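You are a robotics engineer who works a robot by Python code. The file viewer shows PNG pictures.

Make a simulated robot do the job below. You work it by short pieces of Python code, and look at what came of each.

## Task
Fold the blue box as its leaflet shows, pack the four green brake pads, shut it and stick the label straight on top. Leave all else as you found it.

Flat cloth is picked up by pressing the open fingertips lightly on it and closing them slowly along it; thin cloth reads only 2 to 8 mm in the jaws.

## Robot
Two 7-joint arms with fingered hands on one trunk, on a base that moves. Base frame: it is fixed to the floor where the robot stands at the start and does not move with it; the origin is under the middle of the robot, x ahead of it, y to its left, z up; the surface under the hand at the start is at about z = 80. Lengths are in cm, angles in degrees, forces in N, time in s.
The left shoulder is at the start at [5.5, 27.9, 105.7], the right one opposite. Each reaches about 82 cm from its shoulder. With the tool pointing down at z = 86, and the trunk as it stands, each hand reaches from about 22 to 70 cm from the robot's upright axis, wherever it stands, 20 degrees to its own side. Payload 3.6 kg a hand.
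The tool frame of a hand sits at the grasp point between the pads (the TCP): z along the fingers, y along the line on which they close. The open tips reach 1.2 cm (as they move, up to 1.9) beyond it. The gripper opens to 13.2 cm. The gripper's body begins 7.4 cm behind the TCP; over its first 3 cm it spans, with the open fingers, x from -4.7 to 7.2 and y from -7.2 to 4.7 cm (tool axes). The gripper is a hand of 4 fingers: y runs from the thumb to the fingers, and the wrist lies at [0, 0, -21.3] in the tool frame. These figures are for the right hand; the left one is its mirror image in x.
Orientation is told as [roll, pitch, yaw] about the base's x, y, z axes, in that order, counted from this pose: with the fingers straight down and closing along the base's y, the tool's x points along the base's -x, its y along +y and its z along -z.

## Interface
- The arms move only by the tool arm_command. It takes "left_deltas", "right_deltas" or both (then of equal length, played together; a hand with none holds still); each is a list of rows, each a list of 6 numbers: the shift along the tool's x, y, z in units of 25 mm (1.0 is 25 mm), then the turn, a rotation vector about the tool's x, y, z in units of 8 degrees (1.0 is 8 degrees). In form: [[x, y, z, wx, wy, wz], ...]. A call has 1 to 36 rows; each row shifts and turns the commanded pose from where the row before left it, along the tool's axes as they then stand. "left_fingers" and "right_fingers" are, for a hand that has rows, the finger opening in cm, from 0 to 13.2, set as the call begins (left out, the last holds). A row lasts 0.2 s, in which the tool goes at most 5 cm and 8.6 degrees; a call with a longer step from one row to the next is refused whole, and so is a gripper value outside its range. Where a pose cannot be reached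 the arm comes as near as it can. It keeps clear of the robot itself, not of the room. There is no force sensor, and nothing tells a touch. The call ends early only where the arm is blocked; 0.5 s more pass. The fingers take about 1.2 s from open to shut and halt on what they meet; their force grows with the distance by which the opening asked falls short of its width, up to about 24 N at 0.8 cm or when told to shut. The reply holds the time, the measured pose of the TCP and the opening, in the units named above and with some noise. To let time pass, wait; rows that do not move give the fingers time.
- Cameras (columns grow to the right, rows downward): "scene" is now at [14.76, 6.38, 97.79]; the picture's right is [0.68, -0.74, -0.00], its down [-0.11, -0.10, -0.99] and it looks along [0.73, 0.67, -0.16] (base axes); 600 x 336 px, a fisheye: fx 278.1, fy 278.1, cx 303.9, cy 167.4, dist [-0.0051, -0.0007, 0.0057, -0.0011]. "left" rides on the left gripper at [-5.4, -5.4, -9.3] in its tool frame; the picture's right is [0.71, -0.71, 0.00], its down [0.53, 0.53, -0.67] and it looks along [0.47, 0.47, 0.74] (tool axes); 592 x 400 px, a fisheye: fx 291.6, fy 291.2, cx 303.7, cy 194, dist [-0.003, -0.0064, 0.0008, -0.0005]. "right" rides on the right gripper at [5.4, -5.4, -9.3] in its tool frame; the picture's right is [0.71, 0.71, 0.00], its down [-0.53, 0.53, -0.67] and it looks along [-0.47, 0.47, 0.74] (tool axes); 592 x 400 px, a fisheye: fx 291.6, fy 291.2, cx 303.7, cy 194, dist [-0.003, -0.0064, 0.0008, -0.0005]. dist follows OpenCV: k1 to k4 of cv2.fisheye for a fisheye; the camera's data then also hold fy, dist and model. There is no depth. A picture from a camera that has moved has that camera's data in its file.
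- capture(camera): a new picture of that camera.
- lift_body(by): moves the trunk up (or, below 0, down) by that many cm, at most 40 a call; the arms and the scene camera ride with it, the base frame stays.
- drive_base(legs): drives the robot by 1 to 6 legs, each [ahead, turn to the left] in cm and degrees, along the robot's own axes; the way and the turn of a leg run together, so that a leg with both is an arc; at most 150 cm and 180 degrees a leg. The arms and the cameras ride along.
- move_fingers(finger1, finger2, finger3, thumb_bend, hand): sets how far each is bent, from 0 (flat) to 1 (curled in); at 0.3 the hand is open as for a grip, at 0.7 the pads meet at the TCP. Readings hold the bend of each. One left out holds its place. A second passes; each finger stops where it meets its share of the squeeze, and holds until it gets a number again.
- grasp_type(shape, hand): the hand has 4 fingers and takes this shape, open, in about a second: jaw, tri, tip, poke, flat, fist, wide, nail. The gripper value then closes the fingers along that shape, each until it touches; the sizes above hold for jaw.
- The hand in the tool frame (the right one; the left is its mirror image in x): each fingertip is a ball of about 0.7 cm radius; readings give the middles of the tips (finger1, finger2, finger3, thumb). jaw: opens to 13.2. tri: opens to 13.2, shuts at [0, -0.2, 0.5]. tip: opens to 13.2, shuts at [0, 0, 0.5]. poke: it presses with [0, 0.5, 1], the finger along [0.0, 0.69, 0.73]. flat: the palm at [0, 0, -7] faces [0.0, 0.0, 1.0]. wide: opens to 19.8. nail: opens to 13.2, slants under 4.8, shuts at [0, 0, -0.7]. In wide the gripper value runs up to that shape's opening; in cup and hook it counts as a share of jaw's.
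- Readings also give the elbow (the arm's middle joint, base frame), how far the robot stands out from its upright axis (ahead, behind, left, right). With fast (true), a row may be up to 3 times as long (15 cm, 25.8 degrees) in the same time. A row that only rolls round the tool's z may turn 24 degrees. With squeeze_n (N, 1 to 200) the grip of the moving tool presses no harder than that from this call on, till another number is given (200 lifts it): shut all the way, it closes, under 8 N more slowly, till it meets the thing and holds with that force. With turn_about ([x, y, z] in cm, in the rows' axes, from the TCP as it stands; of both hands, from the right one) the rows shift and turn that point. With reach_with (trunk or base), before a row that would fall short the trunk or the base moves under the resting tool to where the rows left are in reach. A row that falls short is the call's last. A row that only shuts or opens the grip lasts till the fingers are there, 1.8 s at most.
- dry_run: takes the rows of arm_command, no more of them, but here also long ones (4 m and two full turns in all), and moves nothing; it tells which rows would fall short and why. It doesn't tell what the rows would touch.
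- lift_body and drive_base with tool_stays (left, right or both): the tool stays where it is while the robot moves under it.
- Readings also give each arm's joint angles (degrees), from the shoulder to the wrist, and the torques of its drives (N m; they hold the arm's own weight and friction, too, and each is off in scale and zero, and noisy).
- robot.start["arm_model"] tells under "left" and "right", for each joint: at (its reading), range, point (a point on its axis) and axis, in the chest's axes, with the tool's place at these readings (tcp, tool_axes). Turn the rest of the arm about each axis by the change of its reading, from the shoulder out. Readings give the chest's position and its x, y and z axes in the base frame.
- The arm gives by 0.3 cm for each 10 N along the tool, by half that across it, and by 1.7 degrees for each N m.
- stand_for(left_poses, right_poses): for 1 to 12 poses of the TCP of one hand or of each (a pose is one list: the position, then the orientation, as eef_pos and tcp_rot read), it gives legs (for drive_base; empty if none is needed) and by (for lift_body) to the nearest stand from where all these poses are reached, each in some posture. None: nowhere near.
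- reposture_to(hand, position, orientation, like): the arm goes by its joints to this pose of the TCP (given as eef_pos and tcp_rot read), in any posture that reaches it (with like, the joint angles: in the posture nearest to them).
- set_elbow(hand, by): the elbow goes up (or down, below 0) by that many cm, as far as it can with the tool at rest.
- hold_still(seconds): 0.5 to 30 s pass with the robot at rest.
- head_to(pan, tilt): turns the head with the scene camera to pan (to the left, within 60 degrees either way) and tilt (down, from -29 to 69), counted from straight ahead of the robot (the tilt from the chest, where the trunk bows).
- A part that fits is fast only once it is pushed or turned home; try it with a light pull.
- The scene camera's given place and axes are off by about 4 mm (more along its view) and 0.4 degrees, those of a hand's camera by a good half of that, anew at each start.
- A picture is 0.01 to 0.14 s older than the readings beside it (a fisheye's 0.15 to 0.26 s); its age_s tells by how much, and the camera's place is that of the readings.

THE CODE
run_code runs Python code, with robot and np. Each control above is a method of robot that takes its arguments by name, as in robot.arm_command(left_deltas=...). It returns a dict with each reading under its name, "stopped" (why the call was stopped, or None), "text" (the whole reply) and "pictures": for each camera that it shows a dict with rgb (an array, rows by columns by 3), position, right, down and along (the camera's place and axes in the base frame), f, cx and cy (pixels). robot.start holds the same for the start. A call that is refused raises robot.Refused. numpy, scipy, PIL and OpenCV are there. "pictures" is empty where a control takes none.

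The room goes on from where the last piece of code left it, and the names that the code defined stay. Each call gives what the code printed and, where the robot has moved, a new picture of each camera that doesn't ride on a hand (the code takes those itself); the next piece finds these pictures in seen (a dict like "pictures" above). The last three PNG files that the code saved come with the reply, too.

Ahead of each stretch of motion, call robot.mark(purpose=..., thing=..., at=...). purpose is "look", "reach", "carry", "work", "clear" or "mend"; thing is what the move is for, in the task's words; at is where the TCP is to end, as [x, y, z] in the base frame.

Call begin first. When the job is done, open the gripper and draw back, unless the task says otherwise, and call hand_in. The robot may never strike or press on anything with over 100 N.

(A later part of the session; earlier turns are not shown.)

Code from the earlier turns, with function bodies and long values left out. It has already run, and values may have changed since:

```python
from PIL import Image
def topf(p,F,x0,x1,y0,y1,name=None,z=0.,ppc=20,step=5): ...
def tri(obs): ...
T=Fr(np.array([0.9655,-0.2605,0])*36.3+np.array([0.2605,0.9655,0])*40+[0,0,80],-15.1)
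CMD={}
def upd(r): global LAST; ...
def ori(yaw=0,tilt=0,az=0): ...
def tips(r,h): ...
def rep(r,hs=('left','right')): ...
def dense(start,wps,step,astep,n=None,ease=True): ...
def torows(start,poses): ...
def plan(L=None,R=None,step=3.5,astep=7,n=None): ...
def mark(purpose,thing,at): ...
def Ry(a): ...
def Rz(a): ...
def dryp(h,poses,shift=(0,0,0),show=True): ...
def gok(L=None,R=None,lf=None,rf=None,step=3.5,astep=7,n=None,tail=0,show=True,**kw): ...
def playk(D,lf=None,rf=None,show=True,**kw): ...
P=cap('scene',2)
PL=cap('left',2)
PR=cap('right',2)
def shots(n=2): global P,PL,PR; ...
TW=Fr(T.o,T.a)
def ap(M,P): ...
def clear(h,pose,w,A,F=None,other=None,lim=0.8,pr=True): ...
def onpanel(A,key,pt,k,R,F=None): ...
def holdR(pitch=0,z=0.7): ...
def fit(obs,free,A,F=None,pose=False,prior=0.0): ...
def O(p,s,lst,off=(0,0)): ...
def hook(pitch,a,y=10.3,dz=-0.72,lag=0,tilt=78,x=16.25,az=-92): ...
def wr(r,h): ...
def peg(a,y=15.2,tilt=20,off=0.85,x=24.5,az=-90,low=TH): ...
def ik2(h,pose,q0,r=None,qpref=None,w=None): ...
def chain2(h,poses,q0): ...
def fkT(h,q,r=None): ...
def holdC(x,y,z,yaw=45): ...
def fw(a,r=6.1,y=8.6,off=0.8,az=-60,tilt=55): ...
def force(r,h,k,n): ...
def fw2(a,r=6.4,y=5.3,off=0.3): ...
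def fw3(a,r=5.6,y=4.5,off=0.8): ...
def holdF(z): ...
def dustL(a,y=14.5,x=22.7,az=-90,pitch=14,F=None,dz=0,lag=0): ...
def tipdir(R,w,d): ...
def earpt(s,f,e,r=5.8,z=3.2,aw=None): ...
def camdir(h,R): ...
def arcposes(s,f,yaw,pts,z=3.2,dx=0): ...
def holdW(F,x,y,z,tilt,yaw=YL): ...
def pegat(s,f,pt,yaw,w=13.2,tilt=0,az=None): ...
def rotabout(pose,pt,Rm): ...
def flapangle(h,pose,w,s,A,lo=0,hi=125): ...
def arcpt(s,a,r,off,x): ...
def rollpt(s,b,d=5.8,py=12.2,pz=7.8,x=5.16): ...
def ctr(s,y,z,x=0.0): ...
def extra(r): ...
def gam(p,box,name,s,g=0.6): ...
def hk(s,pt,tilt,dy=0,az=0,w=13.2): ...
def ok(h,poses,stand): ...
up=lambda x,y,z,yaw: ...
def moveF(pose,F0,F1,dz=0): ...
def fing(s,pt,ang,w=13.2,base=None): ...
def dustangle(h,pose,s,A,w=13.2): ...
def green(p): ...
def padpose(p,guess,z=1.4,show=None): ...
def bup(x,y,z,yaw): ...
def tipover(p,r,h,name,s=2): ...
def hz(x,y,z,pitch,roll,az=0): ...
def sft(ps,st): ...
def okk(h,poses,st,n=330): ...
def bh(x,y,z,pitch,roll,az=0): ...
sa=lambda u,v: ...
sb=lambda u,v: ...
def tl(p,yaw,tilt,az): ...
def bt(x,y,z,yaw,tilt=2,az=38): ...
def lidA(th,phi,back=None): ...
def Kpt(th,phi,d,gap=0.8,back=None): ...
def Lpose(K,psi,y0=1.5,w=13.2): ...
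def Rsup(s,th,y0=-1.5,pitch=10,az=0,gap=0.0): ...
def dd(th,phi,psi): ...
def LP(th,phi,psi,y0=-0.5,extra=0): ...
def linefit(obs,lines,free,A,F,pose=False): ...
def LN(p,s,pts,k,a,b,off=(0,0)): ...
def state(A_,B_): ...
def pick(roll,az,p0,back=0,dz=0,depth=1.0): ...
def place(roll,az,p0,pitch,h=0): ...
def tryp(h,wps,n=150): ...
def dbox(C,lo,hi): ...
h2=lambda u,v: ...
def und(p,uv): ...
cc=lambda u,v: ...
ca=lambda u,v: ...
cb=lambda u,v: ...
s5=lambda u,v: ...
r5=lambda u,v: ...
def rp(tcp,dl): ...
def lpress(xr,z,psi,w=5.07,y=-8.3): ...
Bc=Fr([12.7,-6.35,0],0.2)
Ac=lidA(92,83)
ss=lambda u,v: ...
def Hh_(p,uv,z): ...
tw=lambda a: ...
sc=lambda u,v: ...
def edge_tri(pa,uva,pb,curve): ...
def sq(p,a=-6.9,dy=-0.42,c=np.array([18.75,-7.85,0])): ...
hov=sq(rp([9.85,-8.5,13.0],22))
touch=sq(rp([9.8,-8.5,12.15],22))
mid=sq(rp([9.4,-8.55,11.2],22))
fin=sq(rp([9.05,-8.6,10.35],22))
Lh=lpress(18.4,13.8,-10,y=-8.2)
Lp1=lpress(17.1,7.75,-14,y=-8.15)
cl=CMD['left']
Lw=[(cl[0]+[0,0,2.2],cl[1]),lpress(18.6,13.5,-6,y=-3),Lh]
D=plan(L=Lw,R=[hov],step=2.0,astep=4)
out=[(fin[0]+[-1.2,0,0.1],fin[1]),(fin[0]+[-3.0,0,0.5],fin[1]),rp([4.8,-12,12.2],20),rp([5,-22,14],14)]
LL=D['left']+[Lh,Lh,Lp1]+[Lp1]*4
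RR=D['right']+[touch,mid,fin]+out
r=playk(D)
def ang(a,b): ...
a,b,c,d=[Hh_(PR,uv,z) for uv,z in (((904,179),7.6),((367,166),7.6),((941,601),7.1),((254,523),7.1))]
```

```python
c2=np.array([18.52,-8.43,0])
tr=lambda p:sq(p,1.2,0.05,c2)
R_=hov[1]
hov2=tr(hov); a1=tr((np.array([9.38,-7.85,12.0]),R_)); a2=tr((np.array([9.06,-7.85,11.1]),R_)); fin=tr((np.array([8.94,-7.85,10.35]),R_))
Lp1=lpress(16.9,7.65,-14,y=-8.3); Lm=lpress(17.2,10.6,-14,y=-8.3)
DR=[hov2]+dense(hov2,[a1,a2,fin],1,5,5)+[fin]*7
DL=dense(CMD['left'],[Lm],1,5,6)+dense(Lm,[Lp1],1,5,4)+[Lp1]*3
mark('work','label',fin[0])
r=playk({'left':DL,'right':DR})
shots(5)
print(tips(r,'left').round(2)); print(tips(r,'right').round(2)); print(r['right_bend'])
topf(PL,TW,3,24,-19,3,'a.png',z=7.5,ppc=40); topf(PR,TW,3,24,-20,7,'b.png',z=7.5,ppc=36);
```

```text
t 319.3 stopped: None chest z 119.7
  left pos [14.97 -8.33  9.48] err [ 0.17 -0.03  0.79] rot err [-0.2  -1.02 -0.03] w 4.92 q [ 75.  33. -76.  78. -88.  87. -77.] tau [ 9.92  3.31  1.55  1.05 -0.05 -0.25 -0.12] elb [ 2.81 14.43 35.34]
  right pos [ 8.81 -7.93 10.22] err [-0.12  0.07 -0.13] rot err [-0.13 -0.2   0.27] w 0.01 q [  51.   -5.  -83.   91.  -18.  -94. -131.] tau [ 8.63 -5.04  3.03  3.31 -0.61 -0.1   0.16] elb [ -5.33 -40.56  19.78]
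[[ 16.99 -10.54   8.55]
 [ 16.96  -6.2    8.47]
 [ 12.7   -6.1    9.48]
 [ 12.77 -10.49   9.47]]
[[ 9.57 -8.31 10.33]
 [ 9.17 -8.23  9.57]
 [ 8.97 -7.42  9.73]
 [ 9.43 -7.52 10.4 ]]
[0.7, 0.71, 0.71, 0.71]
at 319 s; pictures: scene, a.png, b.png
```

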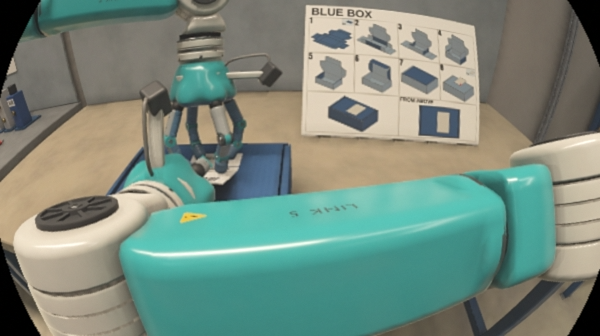

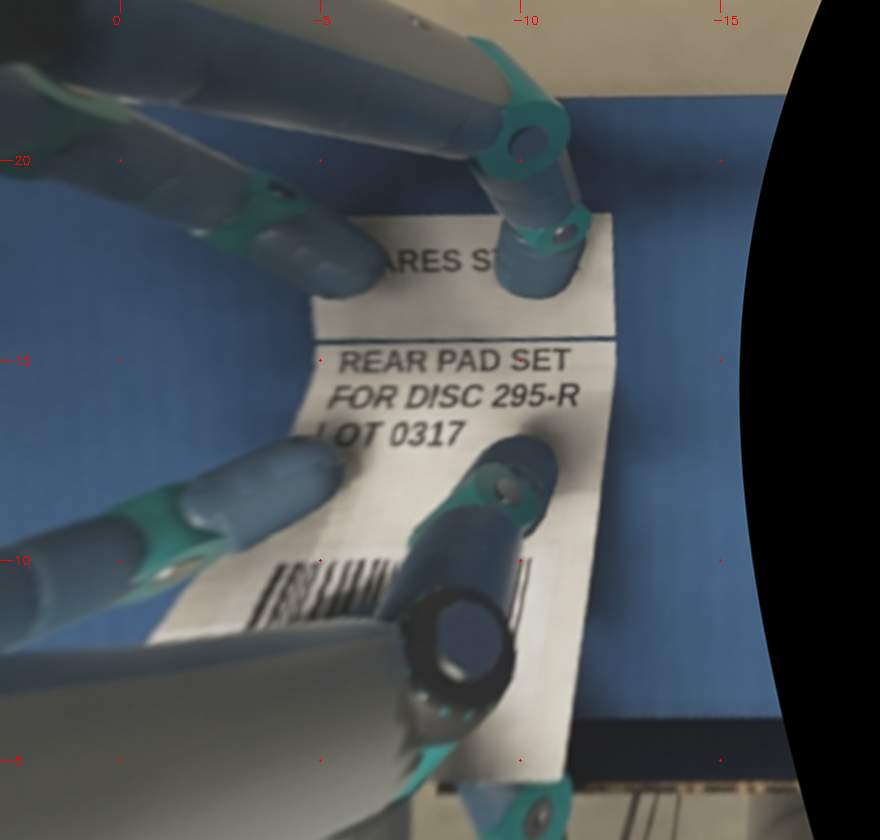

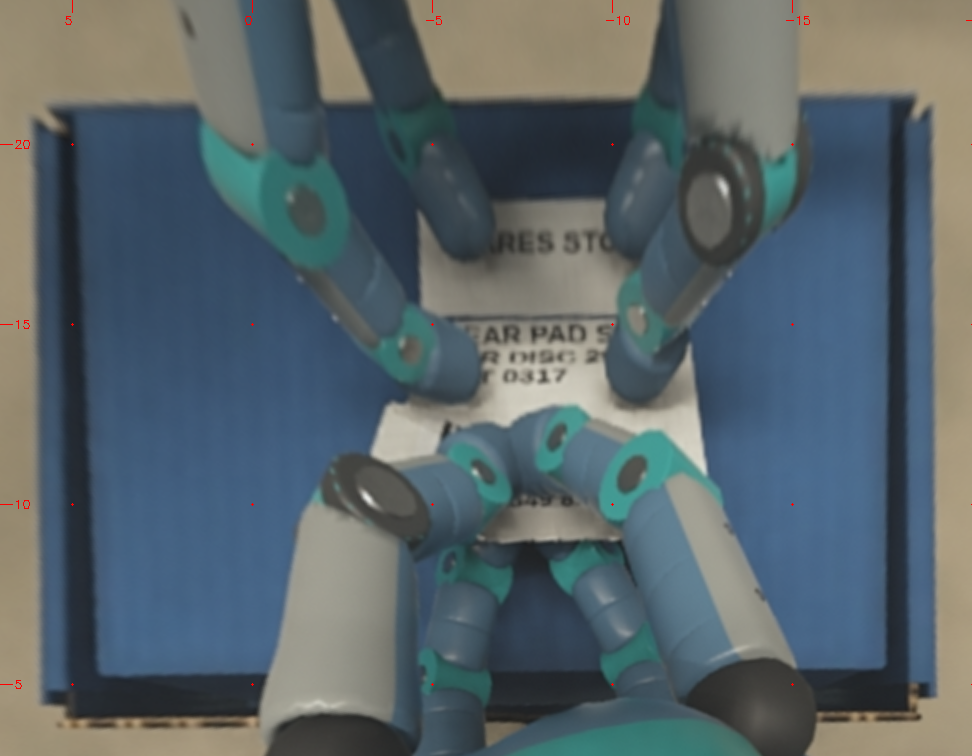

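```python
mark('clear','label',fin[0])
r=upd(robot.move_fingers(finger1=0.61,thumb_bend=0.61,hand='right')); rep(r)
shots(4)
print(tips(r,'right').round(2)); print(r['right_bend'])
topf(PL,TW,3,24,-19,3,'a.png',z=7.5,ppc=40); gam(PR,(150,40,460,260),'b.png',4,0.9)
```

```text
t 320.6 stopped: None chest z 119.7
  left pos [14.94 -8.35  9.51] err [ 0.14 -0.05  0.82] rot err [-0.27 -1.09 -0.03] w 4.96 q [ 75.  33. -76.  78. -87.  87. -77.] tau [ 9.76  3.14  1.56  0.76 -0.1  -0.23 -0.18] elb [ 2.73 14.68 35.23]
  right pos [ 8.79 -8.   10.27] err [-0.14  0.   -0.08] rot err [-0.13 -0.2   0.27] w 1.55 q [  51.   -5.  -83.   91.  -18.  -94. -131.] tau [ 8.61 -3.07  3.15  2.98 -0.68 -0.2   0.12] elb [ -5.33 -40.56  19.78]
[[10.13 -9.5  11.3 ]
 [ 9.05 -8.35  9.72]
 [ 8.91 -7.68 10.06]
 [ 9.71 -6.42 11.56]]
[0.61, 0.71, 0.72, 0.62]
at 321 s; pictures: scene, a.png, b.png
```

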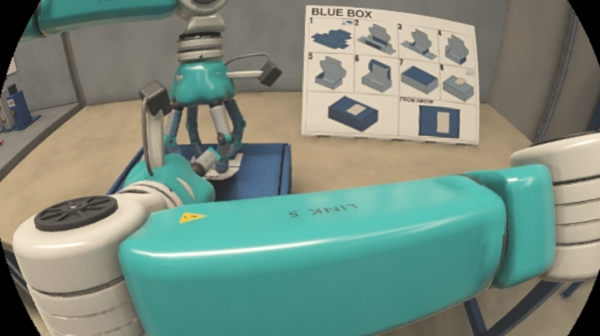

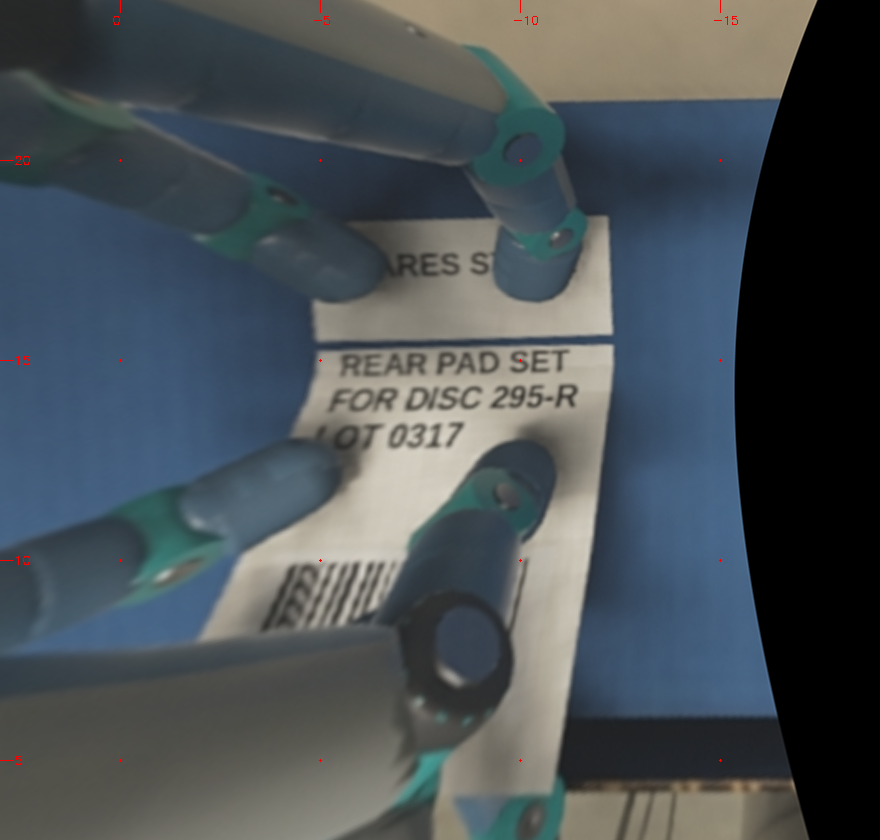

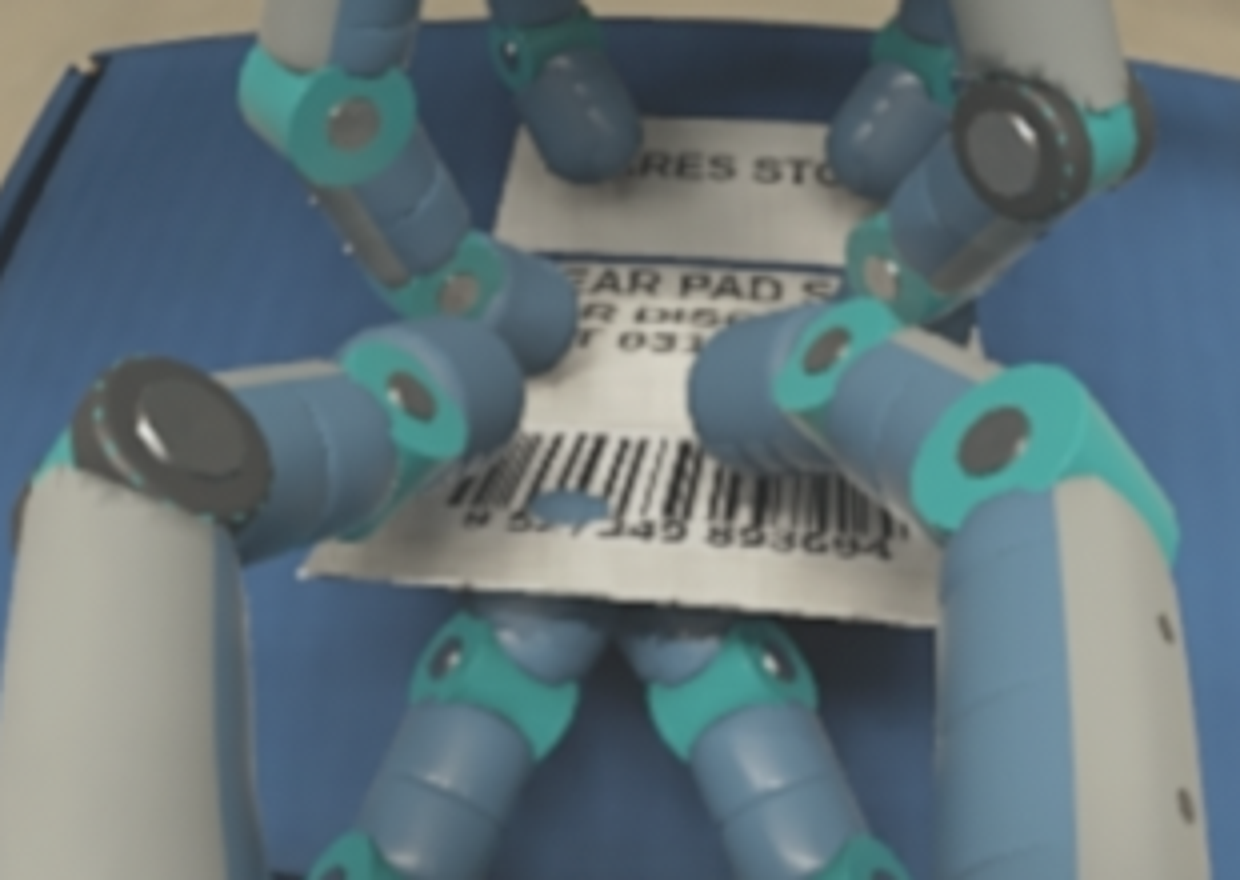

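```python
o1=(fin[0]+[-1.0,0,-0.2],fin[1])
clear('right',o1,0.0,Ac,Bc,lim=1.0)
mark('clear','label',o1[0])
r=gok(R=[o1],n=3)
shots(4)
print(tips(r,'right').round(2)); print(tips(r,'left').round(2))
topf(PL,TW,3,24,-19,3,'a.png',z=7.5,ppc=40); gam(PR,(150,40,460,260),'b.png',4,0.9)
```

```text
front/f2prox:0.3 front/f2mid:0.4 front/f3mid:0.7 front/f3prox:0.7 lid/f2mid:0.9 tuck/f2mid:0.9 lid/f2prox:1.0 tuck/f2prox:1.0
t 321.7 stopped: None chest z 119.7
  left pos [14.9  -8.42  9.41] err [ 0.1  -0.12  0.72] rot err [-0.27 -0.94 -0.02] w 4.94 q [ 75.  33. -76.  78. -87.  87. -77.] tau [ 9.66  3.23  1.68  0.13 -0.33 -0.46 -0.2 ] elb [ 2.73 14.68 35.23]
  right pos [ 8.08 -8.1   9.92] err [ 0.15 -0.1  -0.23] rot err [-0.17 -0.13  0.02] w 1.56 q [  51.   -5.  -84.   92.  -18.  -95. -131.] tau [ 7.7  -6.36  2.35  4.63 -0.6   0.12  0.11] elb [ -5.84 -40.09  19.28]
[[ 9.41 -9.6  10.95]
 [ 8.32 -8.43  9.36]
 [ 8.2  -7.78  9.71]
 [ 9.01 -6.52 11.21]]
[[ 16.98 -10.64   8.47]
 [ 16.89  -6.29   8.4 ]
 [ 12.63  -6.19   9.41]
 [ 12.61 -10.63   9.42]]
at 322 s; pictures: scene, a.png, b.png
```

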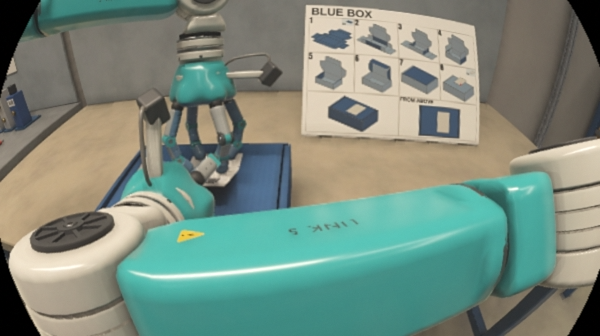

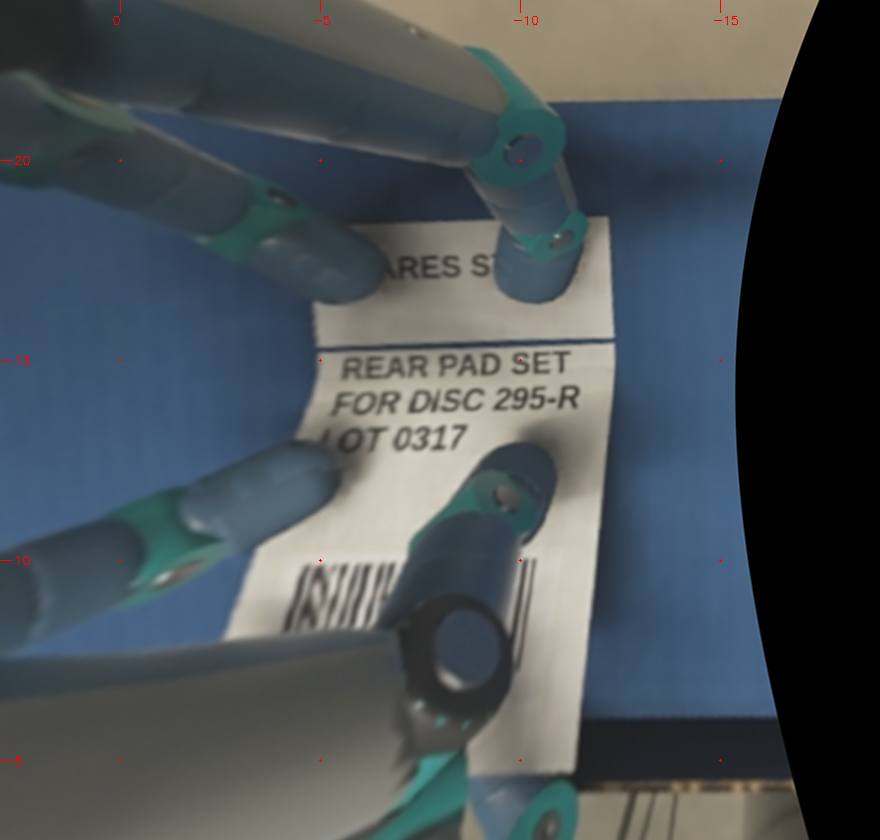

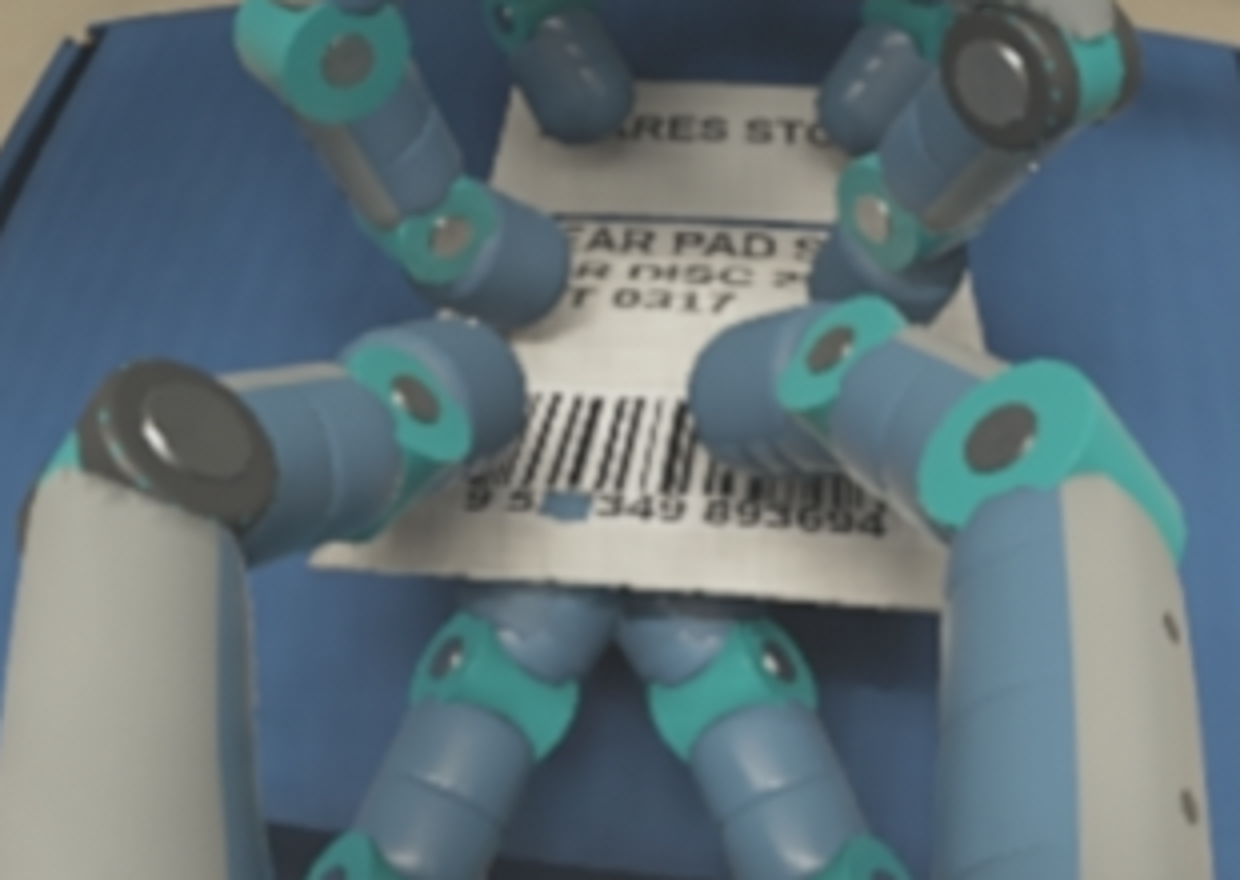

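```python
cr=CMD['right']; pv=np.array([8.05,-7.7,9.9])
def rollb(a,dx,dy=0.15,dz=0.0): return (pv+Ry(a)@(cr[0]-pv)+[dx,dy,dz],Ry(a)@cr[1])
w=[rollb(8,-0.15,0.1),rollb(16,-0.4,0.18)]
for p in w: clear('right',p,[3.3,0,0,3.3],Ac,Bc,other=('left',CMD['left'],5),lim=1.0)
if dryp('right',w):
    mark('clear','label',w[-1][0])
    r=gok(R=w,n=4)
    shots(4)
    print(tips(r,'right').round(2)); print(tips(r,'left').round(2))
    topf(PL,TW,3,24,-19,3,'a.png',z=7.5,ppc=40); gam(PR,(150,0,460,260),'b.png',4,0.9)
```

```text
front/f2mid:0.7 front/f2prox:0.7 OTHER thmid/f1mid:1.2
   OTHER thmid/f1mid:1.1
every row is in reach
t 323.0 stopped: None chest z 119.79
  left pos [14.86 -8.47  9.44] err [ 0.06 -0.17  0.75] rot err [-0.41 -1.08 -0.12] w 5.0 q [ 75.  33. -76.  78. -87.  87. -77.] tau [ 9.74  4.49  1.62  0.16 -0.48 -0.4  -0.14] elb [ 2.64 14.71 35.43]
  right pos [ 7.29 -7.79 10.05] err [-0.31  0.03 -0.12] rot err [-0.   -0.32  0.07] w 1.56 q [  50.   -6.  -74.   94.   -3.  -96. -137.] tau [ 8.05 -4.47  2.73  3.36 -0.46  0.05  0.1 ] elb [ -5.75 -40.    19.62]
[[ 8.86 -9.29 10.67]
 [ 7.37 -8.12  9.45]
 [ 7.35 -7.47  9.81]
 [ 8.54 -6.21 11.04]]
[[ 16.95 -10.64   8.55]
 [ 16.86  -6.35   8.43]
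 [ 12.59  -6.24   9.43]
 [ 12.56 -10.68   9.45]]
at 323 s; pictures: scene, a.png, b.png
```

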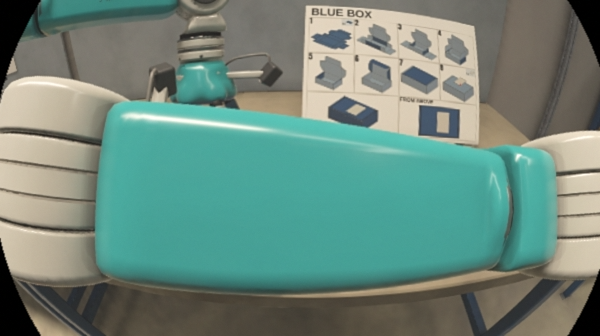

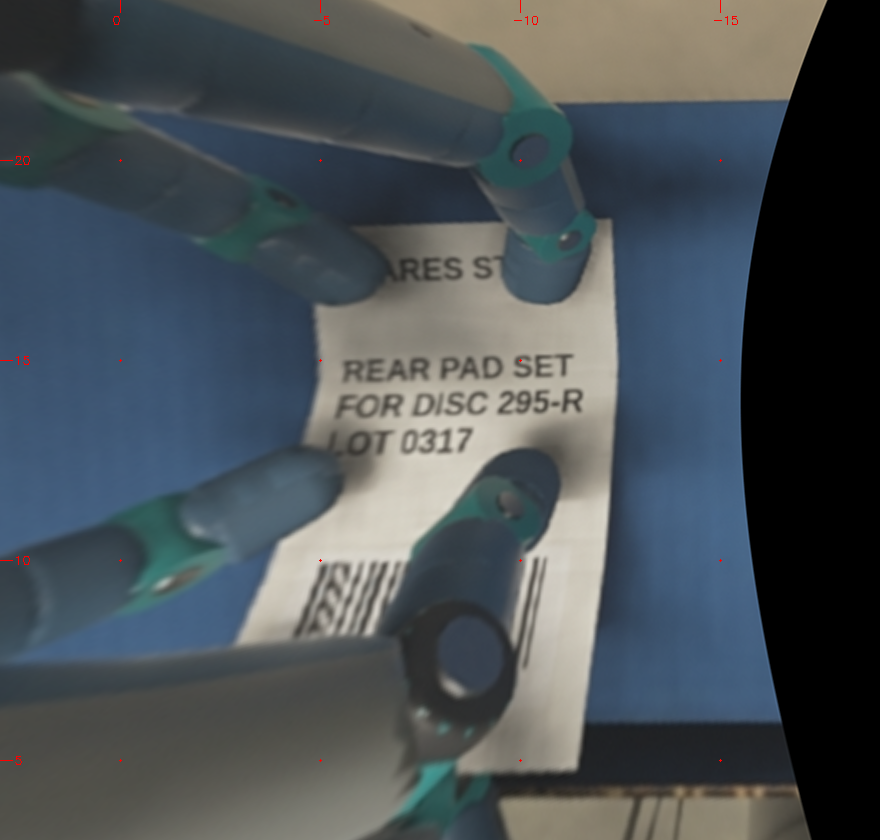

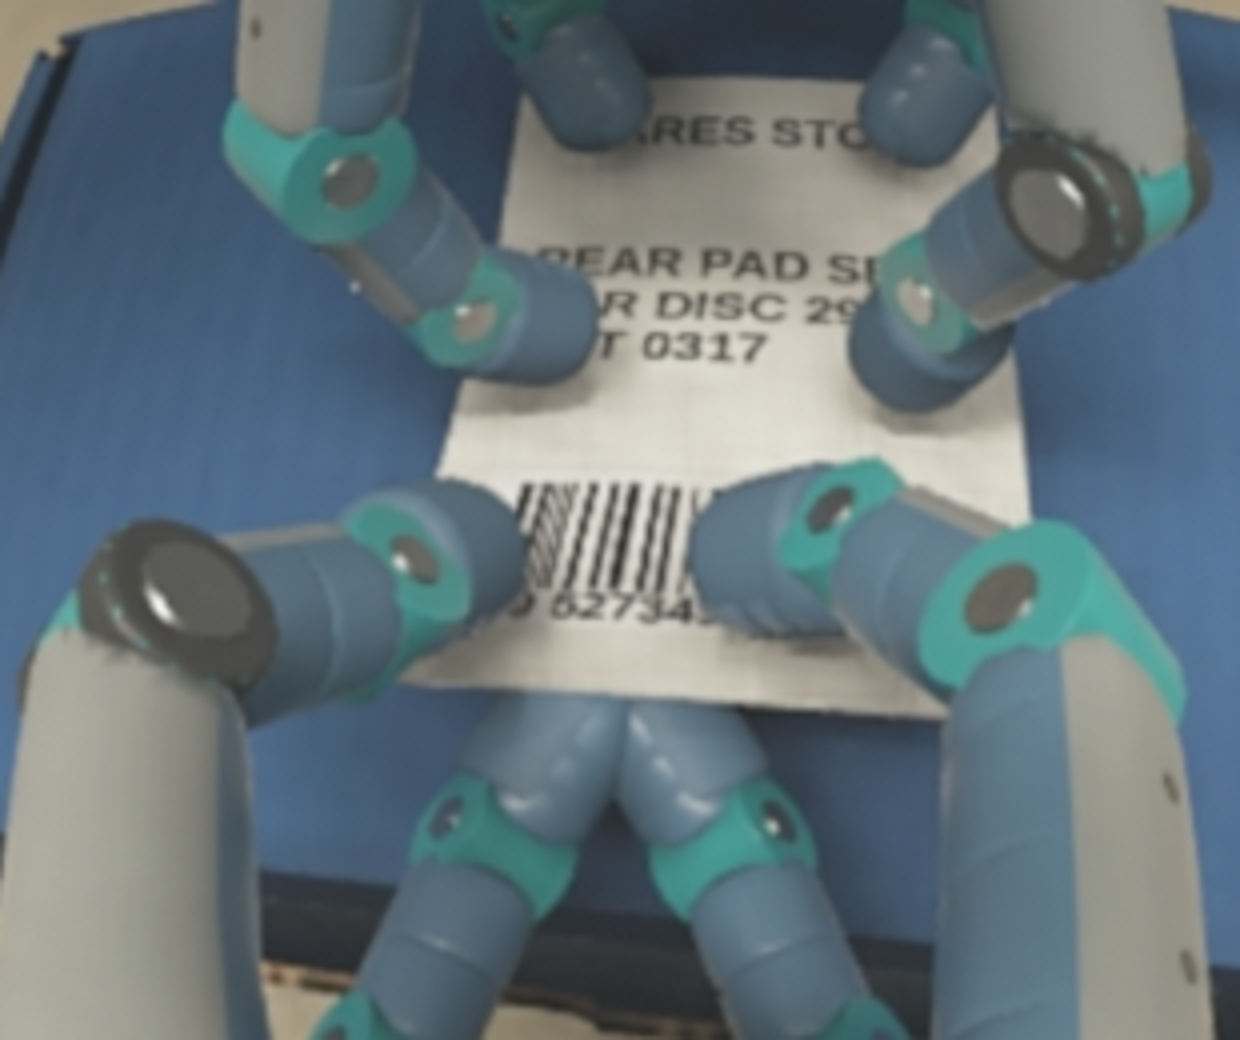

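```python
cr=CMD['right']
Rout=[(cr[0]+[-1.8,-0.3,0.1],Ry(-6)@cr[1]),rp([4.3,-11,11.5],24),rp([4.8,-22,14],14),rp([5,-36,15],6)]
D=plan(R=Rout,step=2.8,astep=5)
for p in D['right'][:6]: clear('right',p,[3.3,0,0,3.3],Ac,Bc,other=('left',CMD['left'],5),lim=1.0)
if dryp('right',D['right']):
    mark('clear','label',Rout[-1][0])
    r=playk(D)
    print([l for l in r['text'].split('\n') if 'short' in l])
    shots(5)
    topf(PL,TW,3,24,-19,3,'a.png',z=7.4,ppc=40); gam(P,(80,100,330,300),'s.png',4,0.8)
```

```text
front/f2mid:0.9
   
   
   
   
   
every row is in reach
t 326.8 stopped: None chest z 119.76
  left pos [14.93 -8.46  9.49] err [ 0.13 -0.16  0.8 ] rot err [-0.34 -1.15 -0.13] w 5.05 q [ 75.  33. -76.  78. -87.  88. -77.] tau [ 9.83  3.89  1.44 -0.19 -0.5  -0.26 -0.16] elb [ 2.64 14.71 35.43]
  right pos [  4.86 -36.02  14.98] err [-0.14 -0.02 -0.02] rot err [-0.15 -0.29  0.15] w 1.56 q [  48.   49. -105.  140.  -47.  -94. -123.] tau [ 7.95  3.27  1.61  2.7  -0.6  -0.18  0.19] elb [ -6.66 -68.16  25.96]
[]
at 327 s; pictures: scene, a.png, s.png
```

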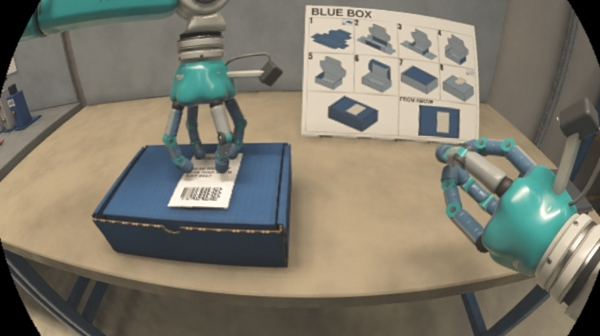

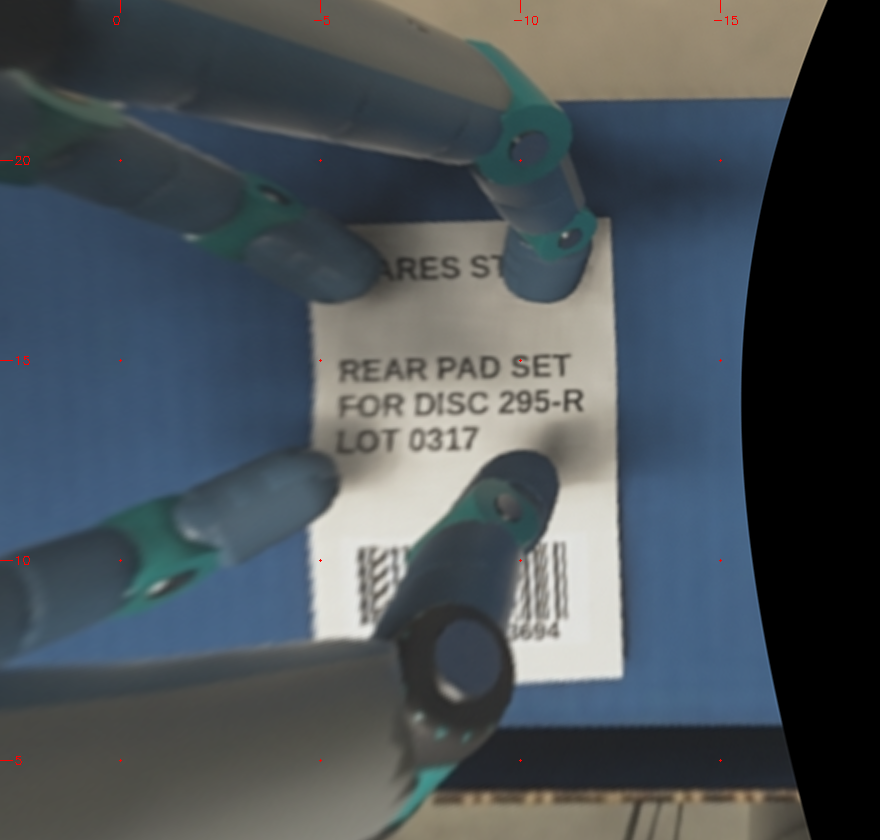

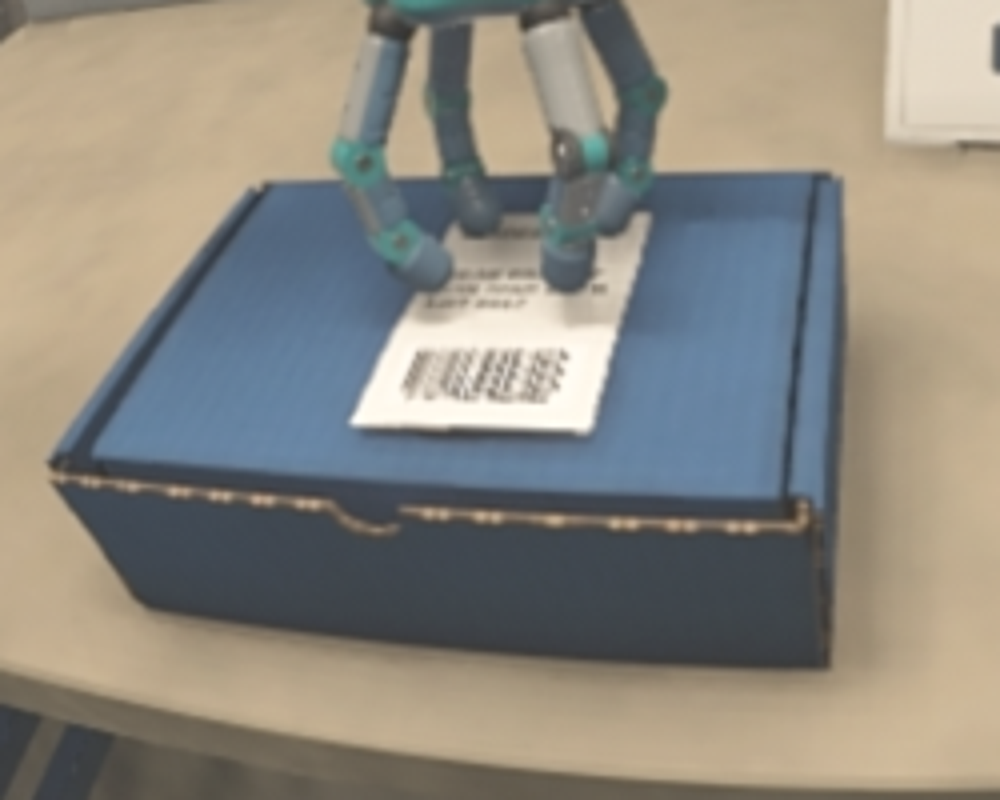

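```python
cl=CMD['left']
Rp=ori(1.5,2.5,0)
def pp(x,z): return (np.array([x,-8.55+(x-12.85)*0.028,z]),Rp)
upL=(cl[0]+[-0.2,0,2.2],cl[1])
DL=dense(cl,[upL,pp(12.85,10.3)],1.2,7,8)+dense(pp(12.85,10.3),[pp(12.85,7.8)],1,5,4)+[pp(12.85,7.8)]*3
for p in DL[:9]: clear('left',p,5.0,Ac,Bc,lim=0.6)
mark('work','label',pp(12.85,8.7)[0])
r=playk({'left':DL})
print(tips(r,'left').round(2))
shots(3); topf(PL,TW,3,24,-19,3,'a.png',z=7.4,ppc=40)
DL=dense(CMD['left'],[pp(12.85,9.7),pp(9.4,9.6)],1.4,7,4)+dense(pp(9.4,9.6),[pp(9.4,7.65)],1,5,3)+[pp(9.4,7.65)]*3
mark('work','label',pp(9.4,8.6)[0])
r=playk({'left':DL})
print(tips(r,'left').round(2))
shots(4); topf(PL,TW,3,24,-19,3,'b.png',z=7.3,ppc=40); gam(P,(80,100,330,300),'s.png',4,0.8)
```

```text
t 329.9 stopped: None chest z 119.94
  left pos [12.88 -8.63  8.67] err [ 0.03 -0.08  0.87] rot err [-0.02 -0.4  -0.2 ] w 5.11 q [  73.   39.  -79.  100. -104.   79.  -13.] tau [ 7.64  1.02  0.92  0.26 -0.08 -0.78 -0.08] elb [ 1.92 18.26 35.79]
  right pos [  4.85 -35.98  14.96] err [-0.15  0.02 -0.04] rot err [-0.24 -0.33  0.05] w 1.56 q [  48.   49. -105.  140.  -47.  -94. -122.] tau [ 7.21  3.6   1.89  3.69 -0.62 -0.24  0.15] elb [ -6.62 -68.03  26.31]
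[[ 16.12  -8.56   8.35]
 [ 12.84  -5.48   8.13]
 [  9.77  -8.61   8.11]
 [ 12.96 -11.77   8.16]]
t 332.4 stopped: None chest z 119.94
  left pos [ 9.44 -8.68  8.66] err [ 0.04 -0.04  1.01] rot err [-0.02 -0.5  -0.3 ] w 5.0 q [  72.   41.  -80.  108. -106.   80.   -7.] tau [ 6.7   1.8   0.66  0.5   0.09 -0.95 -0.07] elb [ 1.44 19.03 35.82]
  right pos [  4.86 -35.97  14.97] err [-0.14  0.03 -0.03] rot err [-0.27 -0.26  0.18] w 1.56 q [  48.   49. -105.  140.  -47.  -94. -122.] tau [ 7.91  3.44  1.88  3.21 -0.68 -0.26  0.1 ] elb [ -6.62 -68.03  26.31]
[[ 12.68  -8.63   8.35]
 [  9.4   -5.54   8.12]
 [  6.38  -8.78   7.97]
 [  9.51 -11.82   8.15]]
at 332 s; pictures: scene, a.png, b.png, s.png
```

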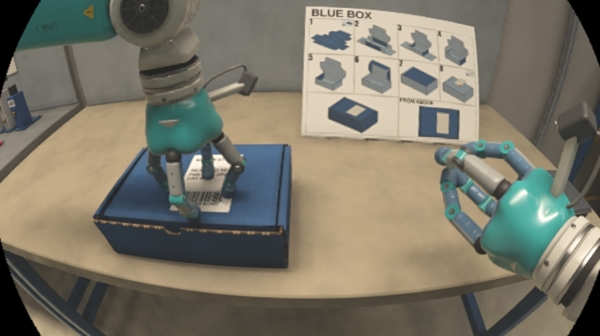

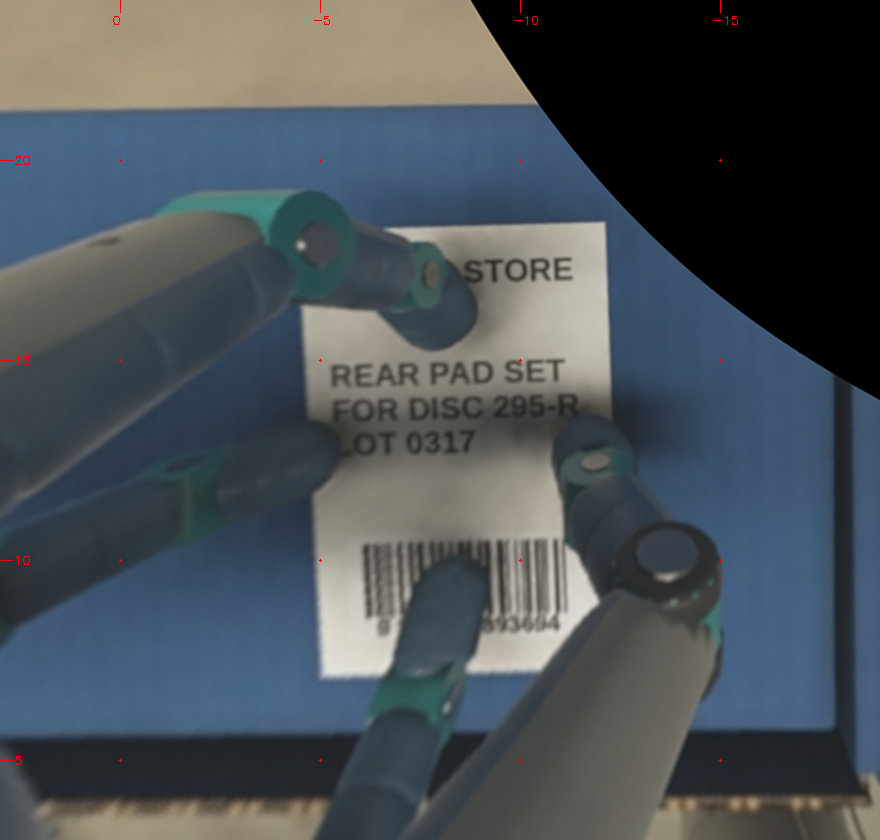

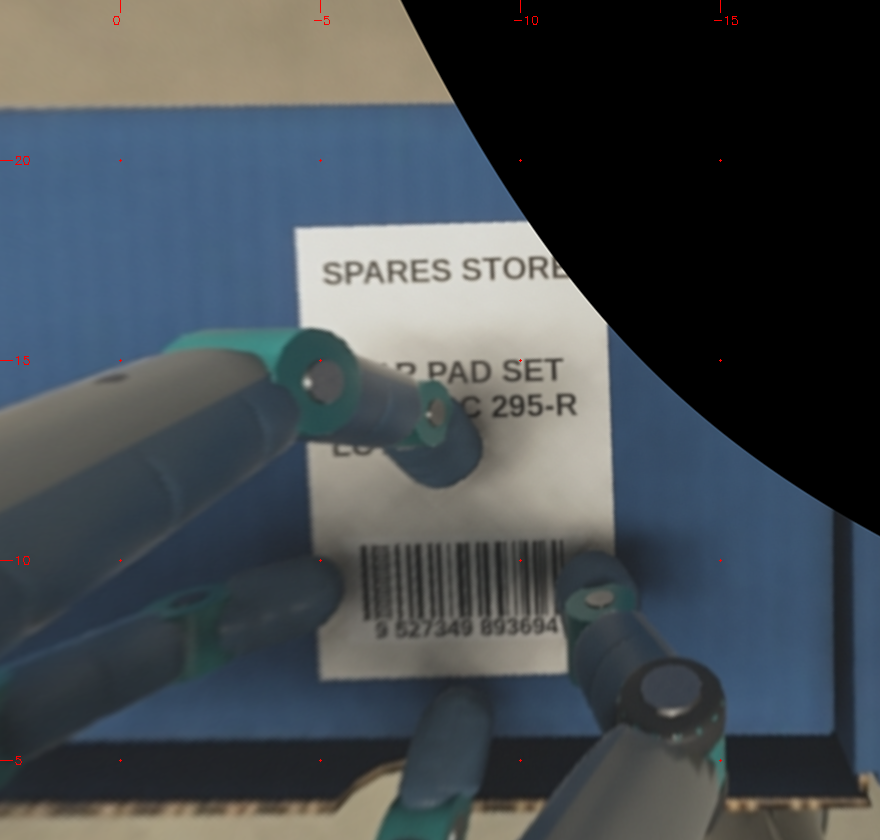

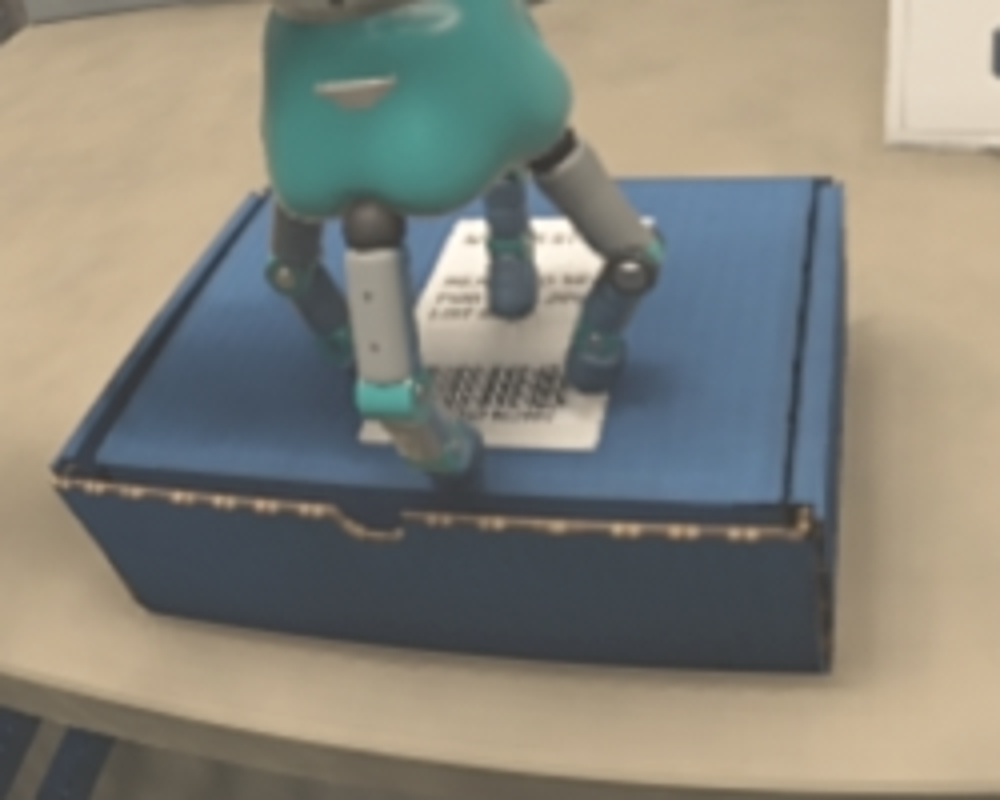

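```python
mark('clear','label',[4,14,22])
r=gok(L=[pp(9.4,12.5)],step=1.7,show=False)
Lw=[(np.array([7.5,0,18]),ori(-10)),(np.array([4,14,22]),ori(-25))]
r=gok(L=Lw,R=[CMD['right']],lf=11,rf=11,step=3.2)
shots(8)
Image.fromarray(P['rgb']).resize((1200,672),Image.LANCZOS).save('s.png'); gam(P,(80,130,310,280),'a.png',5,0.7); topf(P,TW,2,24,-21,9,'b.png',z=7.35,ppc=36);
```

```text
t 336.2 stopped: None chest z 119.92
  left pos [ 3.92 14.25 22.  ] err [-0.08  0.25  0.  ] rot err [ 0.01 -0.45 -0.1 ] w 10.94 q [ 69.  90. -66. 128. -83.  82. -61.] tau [ 9.24  5.59  4.11 -0.03  0.02  0.05 -0.1 ] elb [-15.64  35.19  46.59]
  right pos [  4.66 -36.18  14.88] err [-0.34 -0.18 -0.12] rot err [-0.21 -0.15  0.11] w 10.95 q [  48.   49. -105.  140.  -47.  -94. -123.] tau [ 8.27  3.53  2.21  3.81 -0.52 -0.22  0.03] elb [ -6.67 -68.07  26.06]
at 336 s; pictures: scene, s.png, a.png, b.png
```

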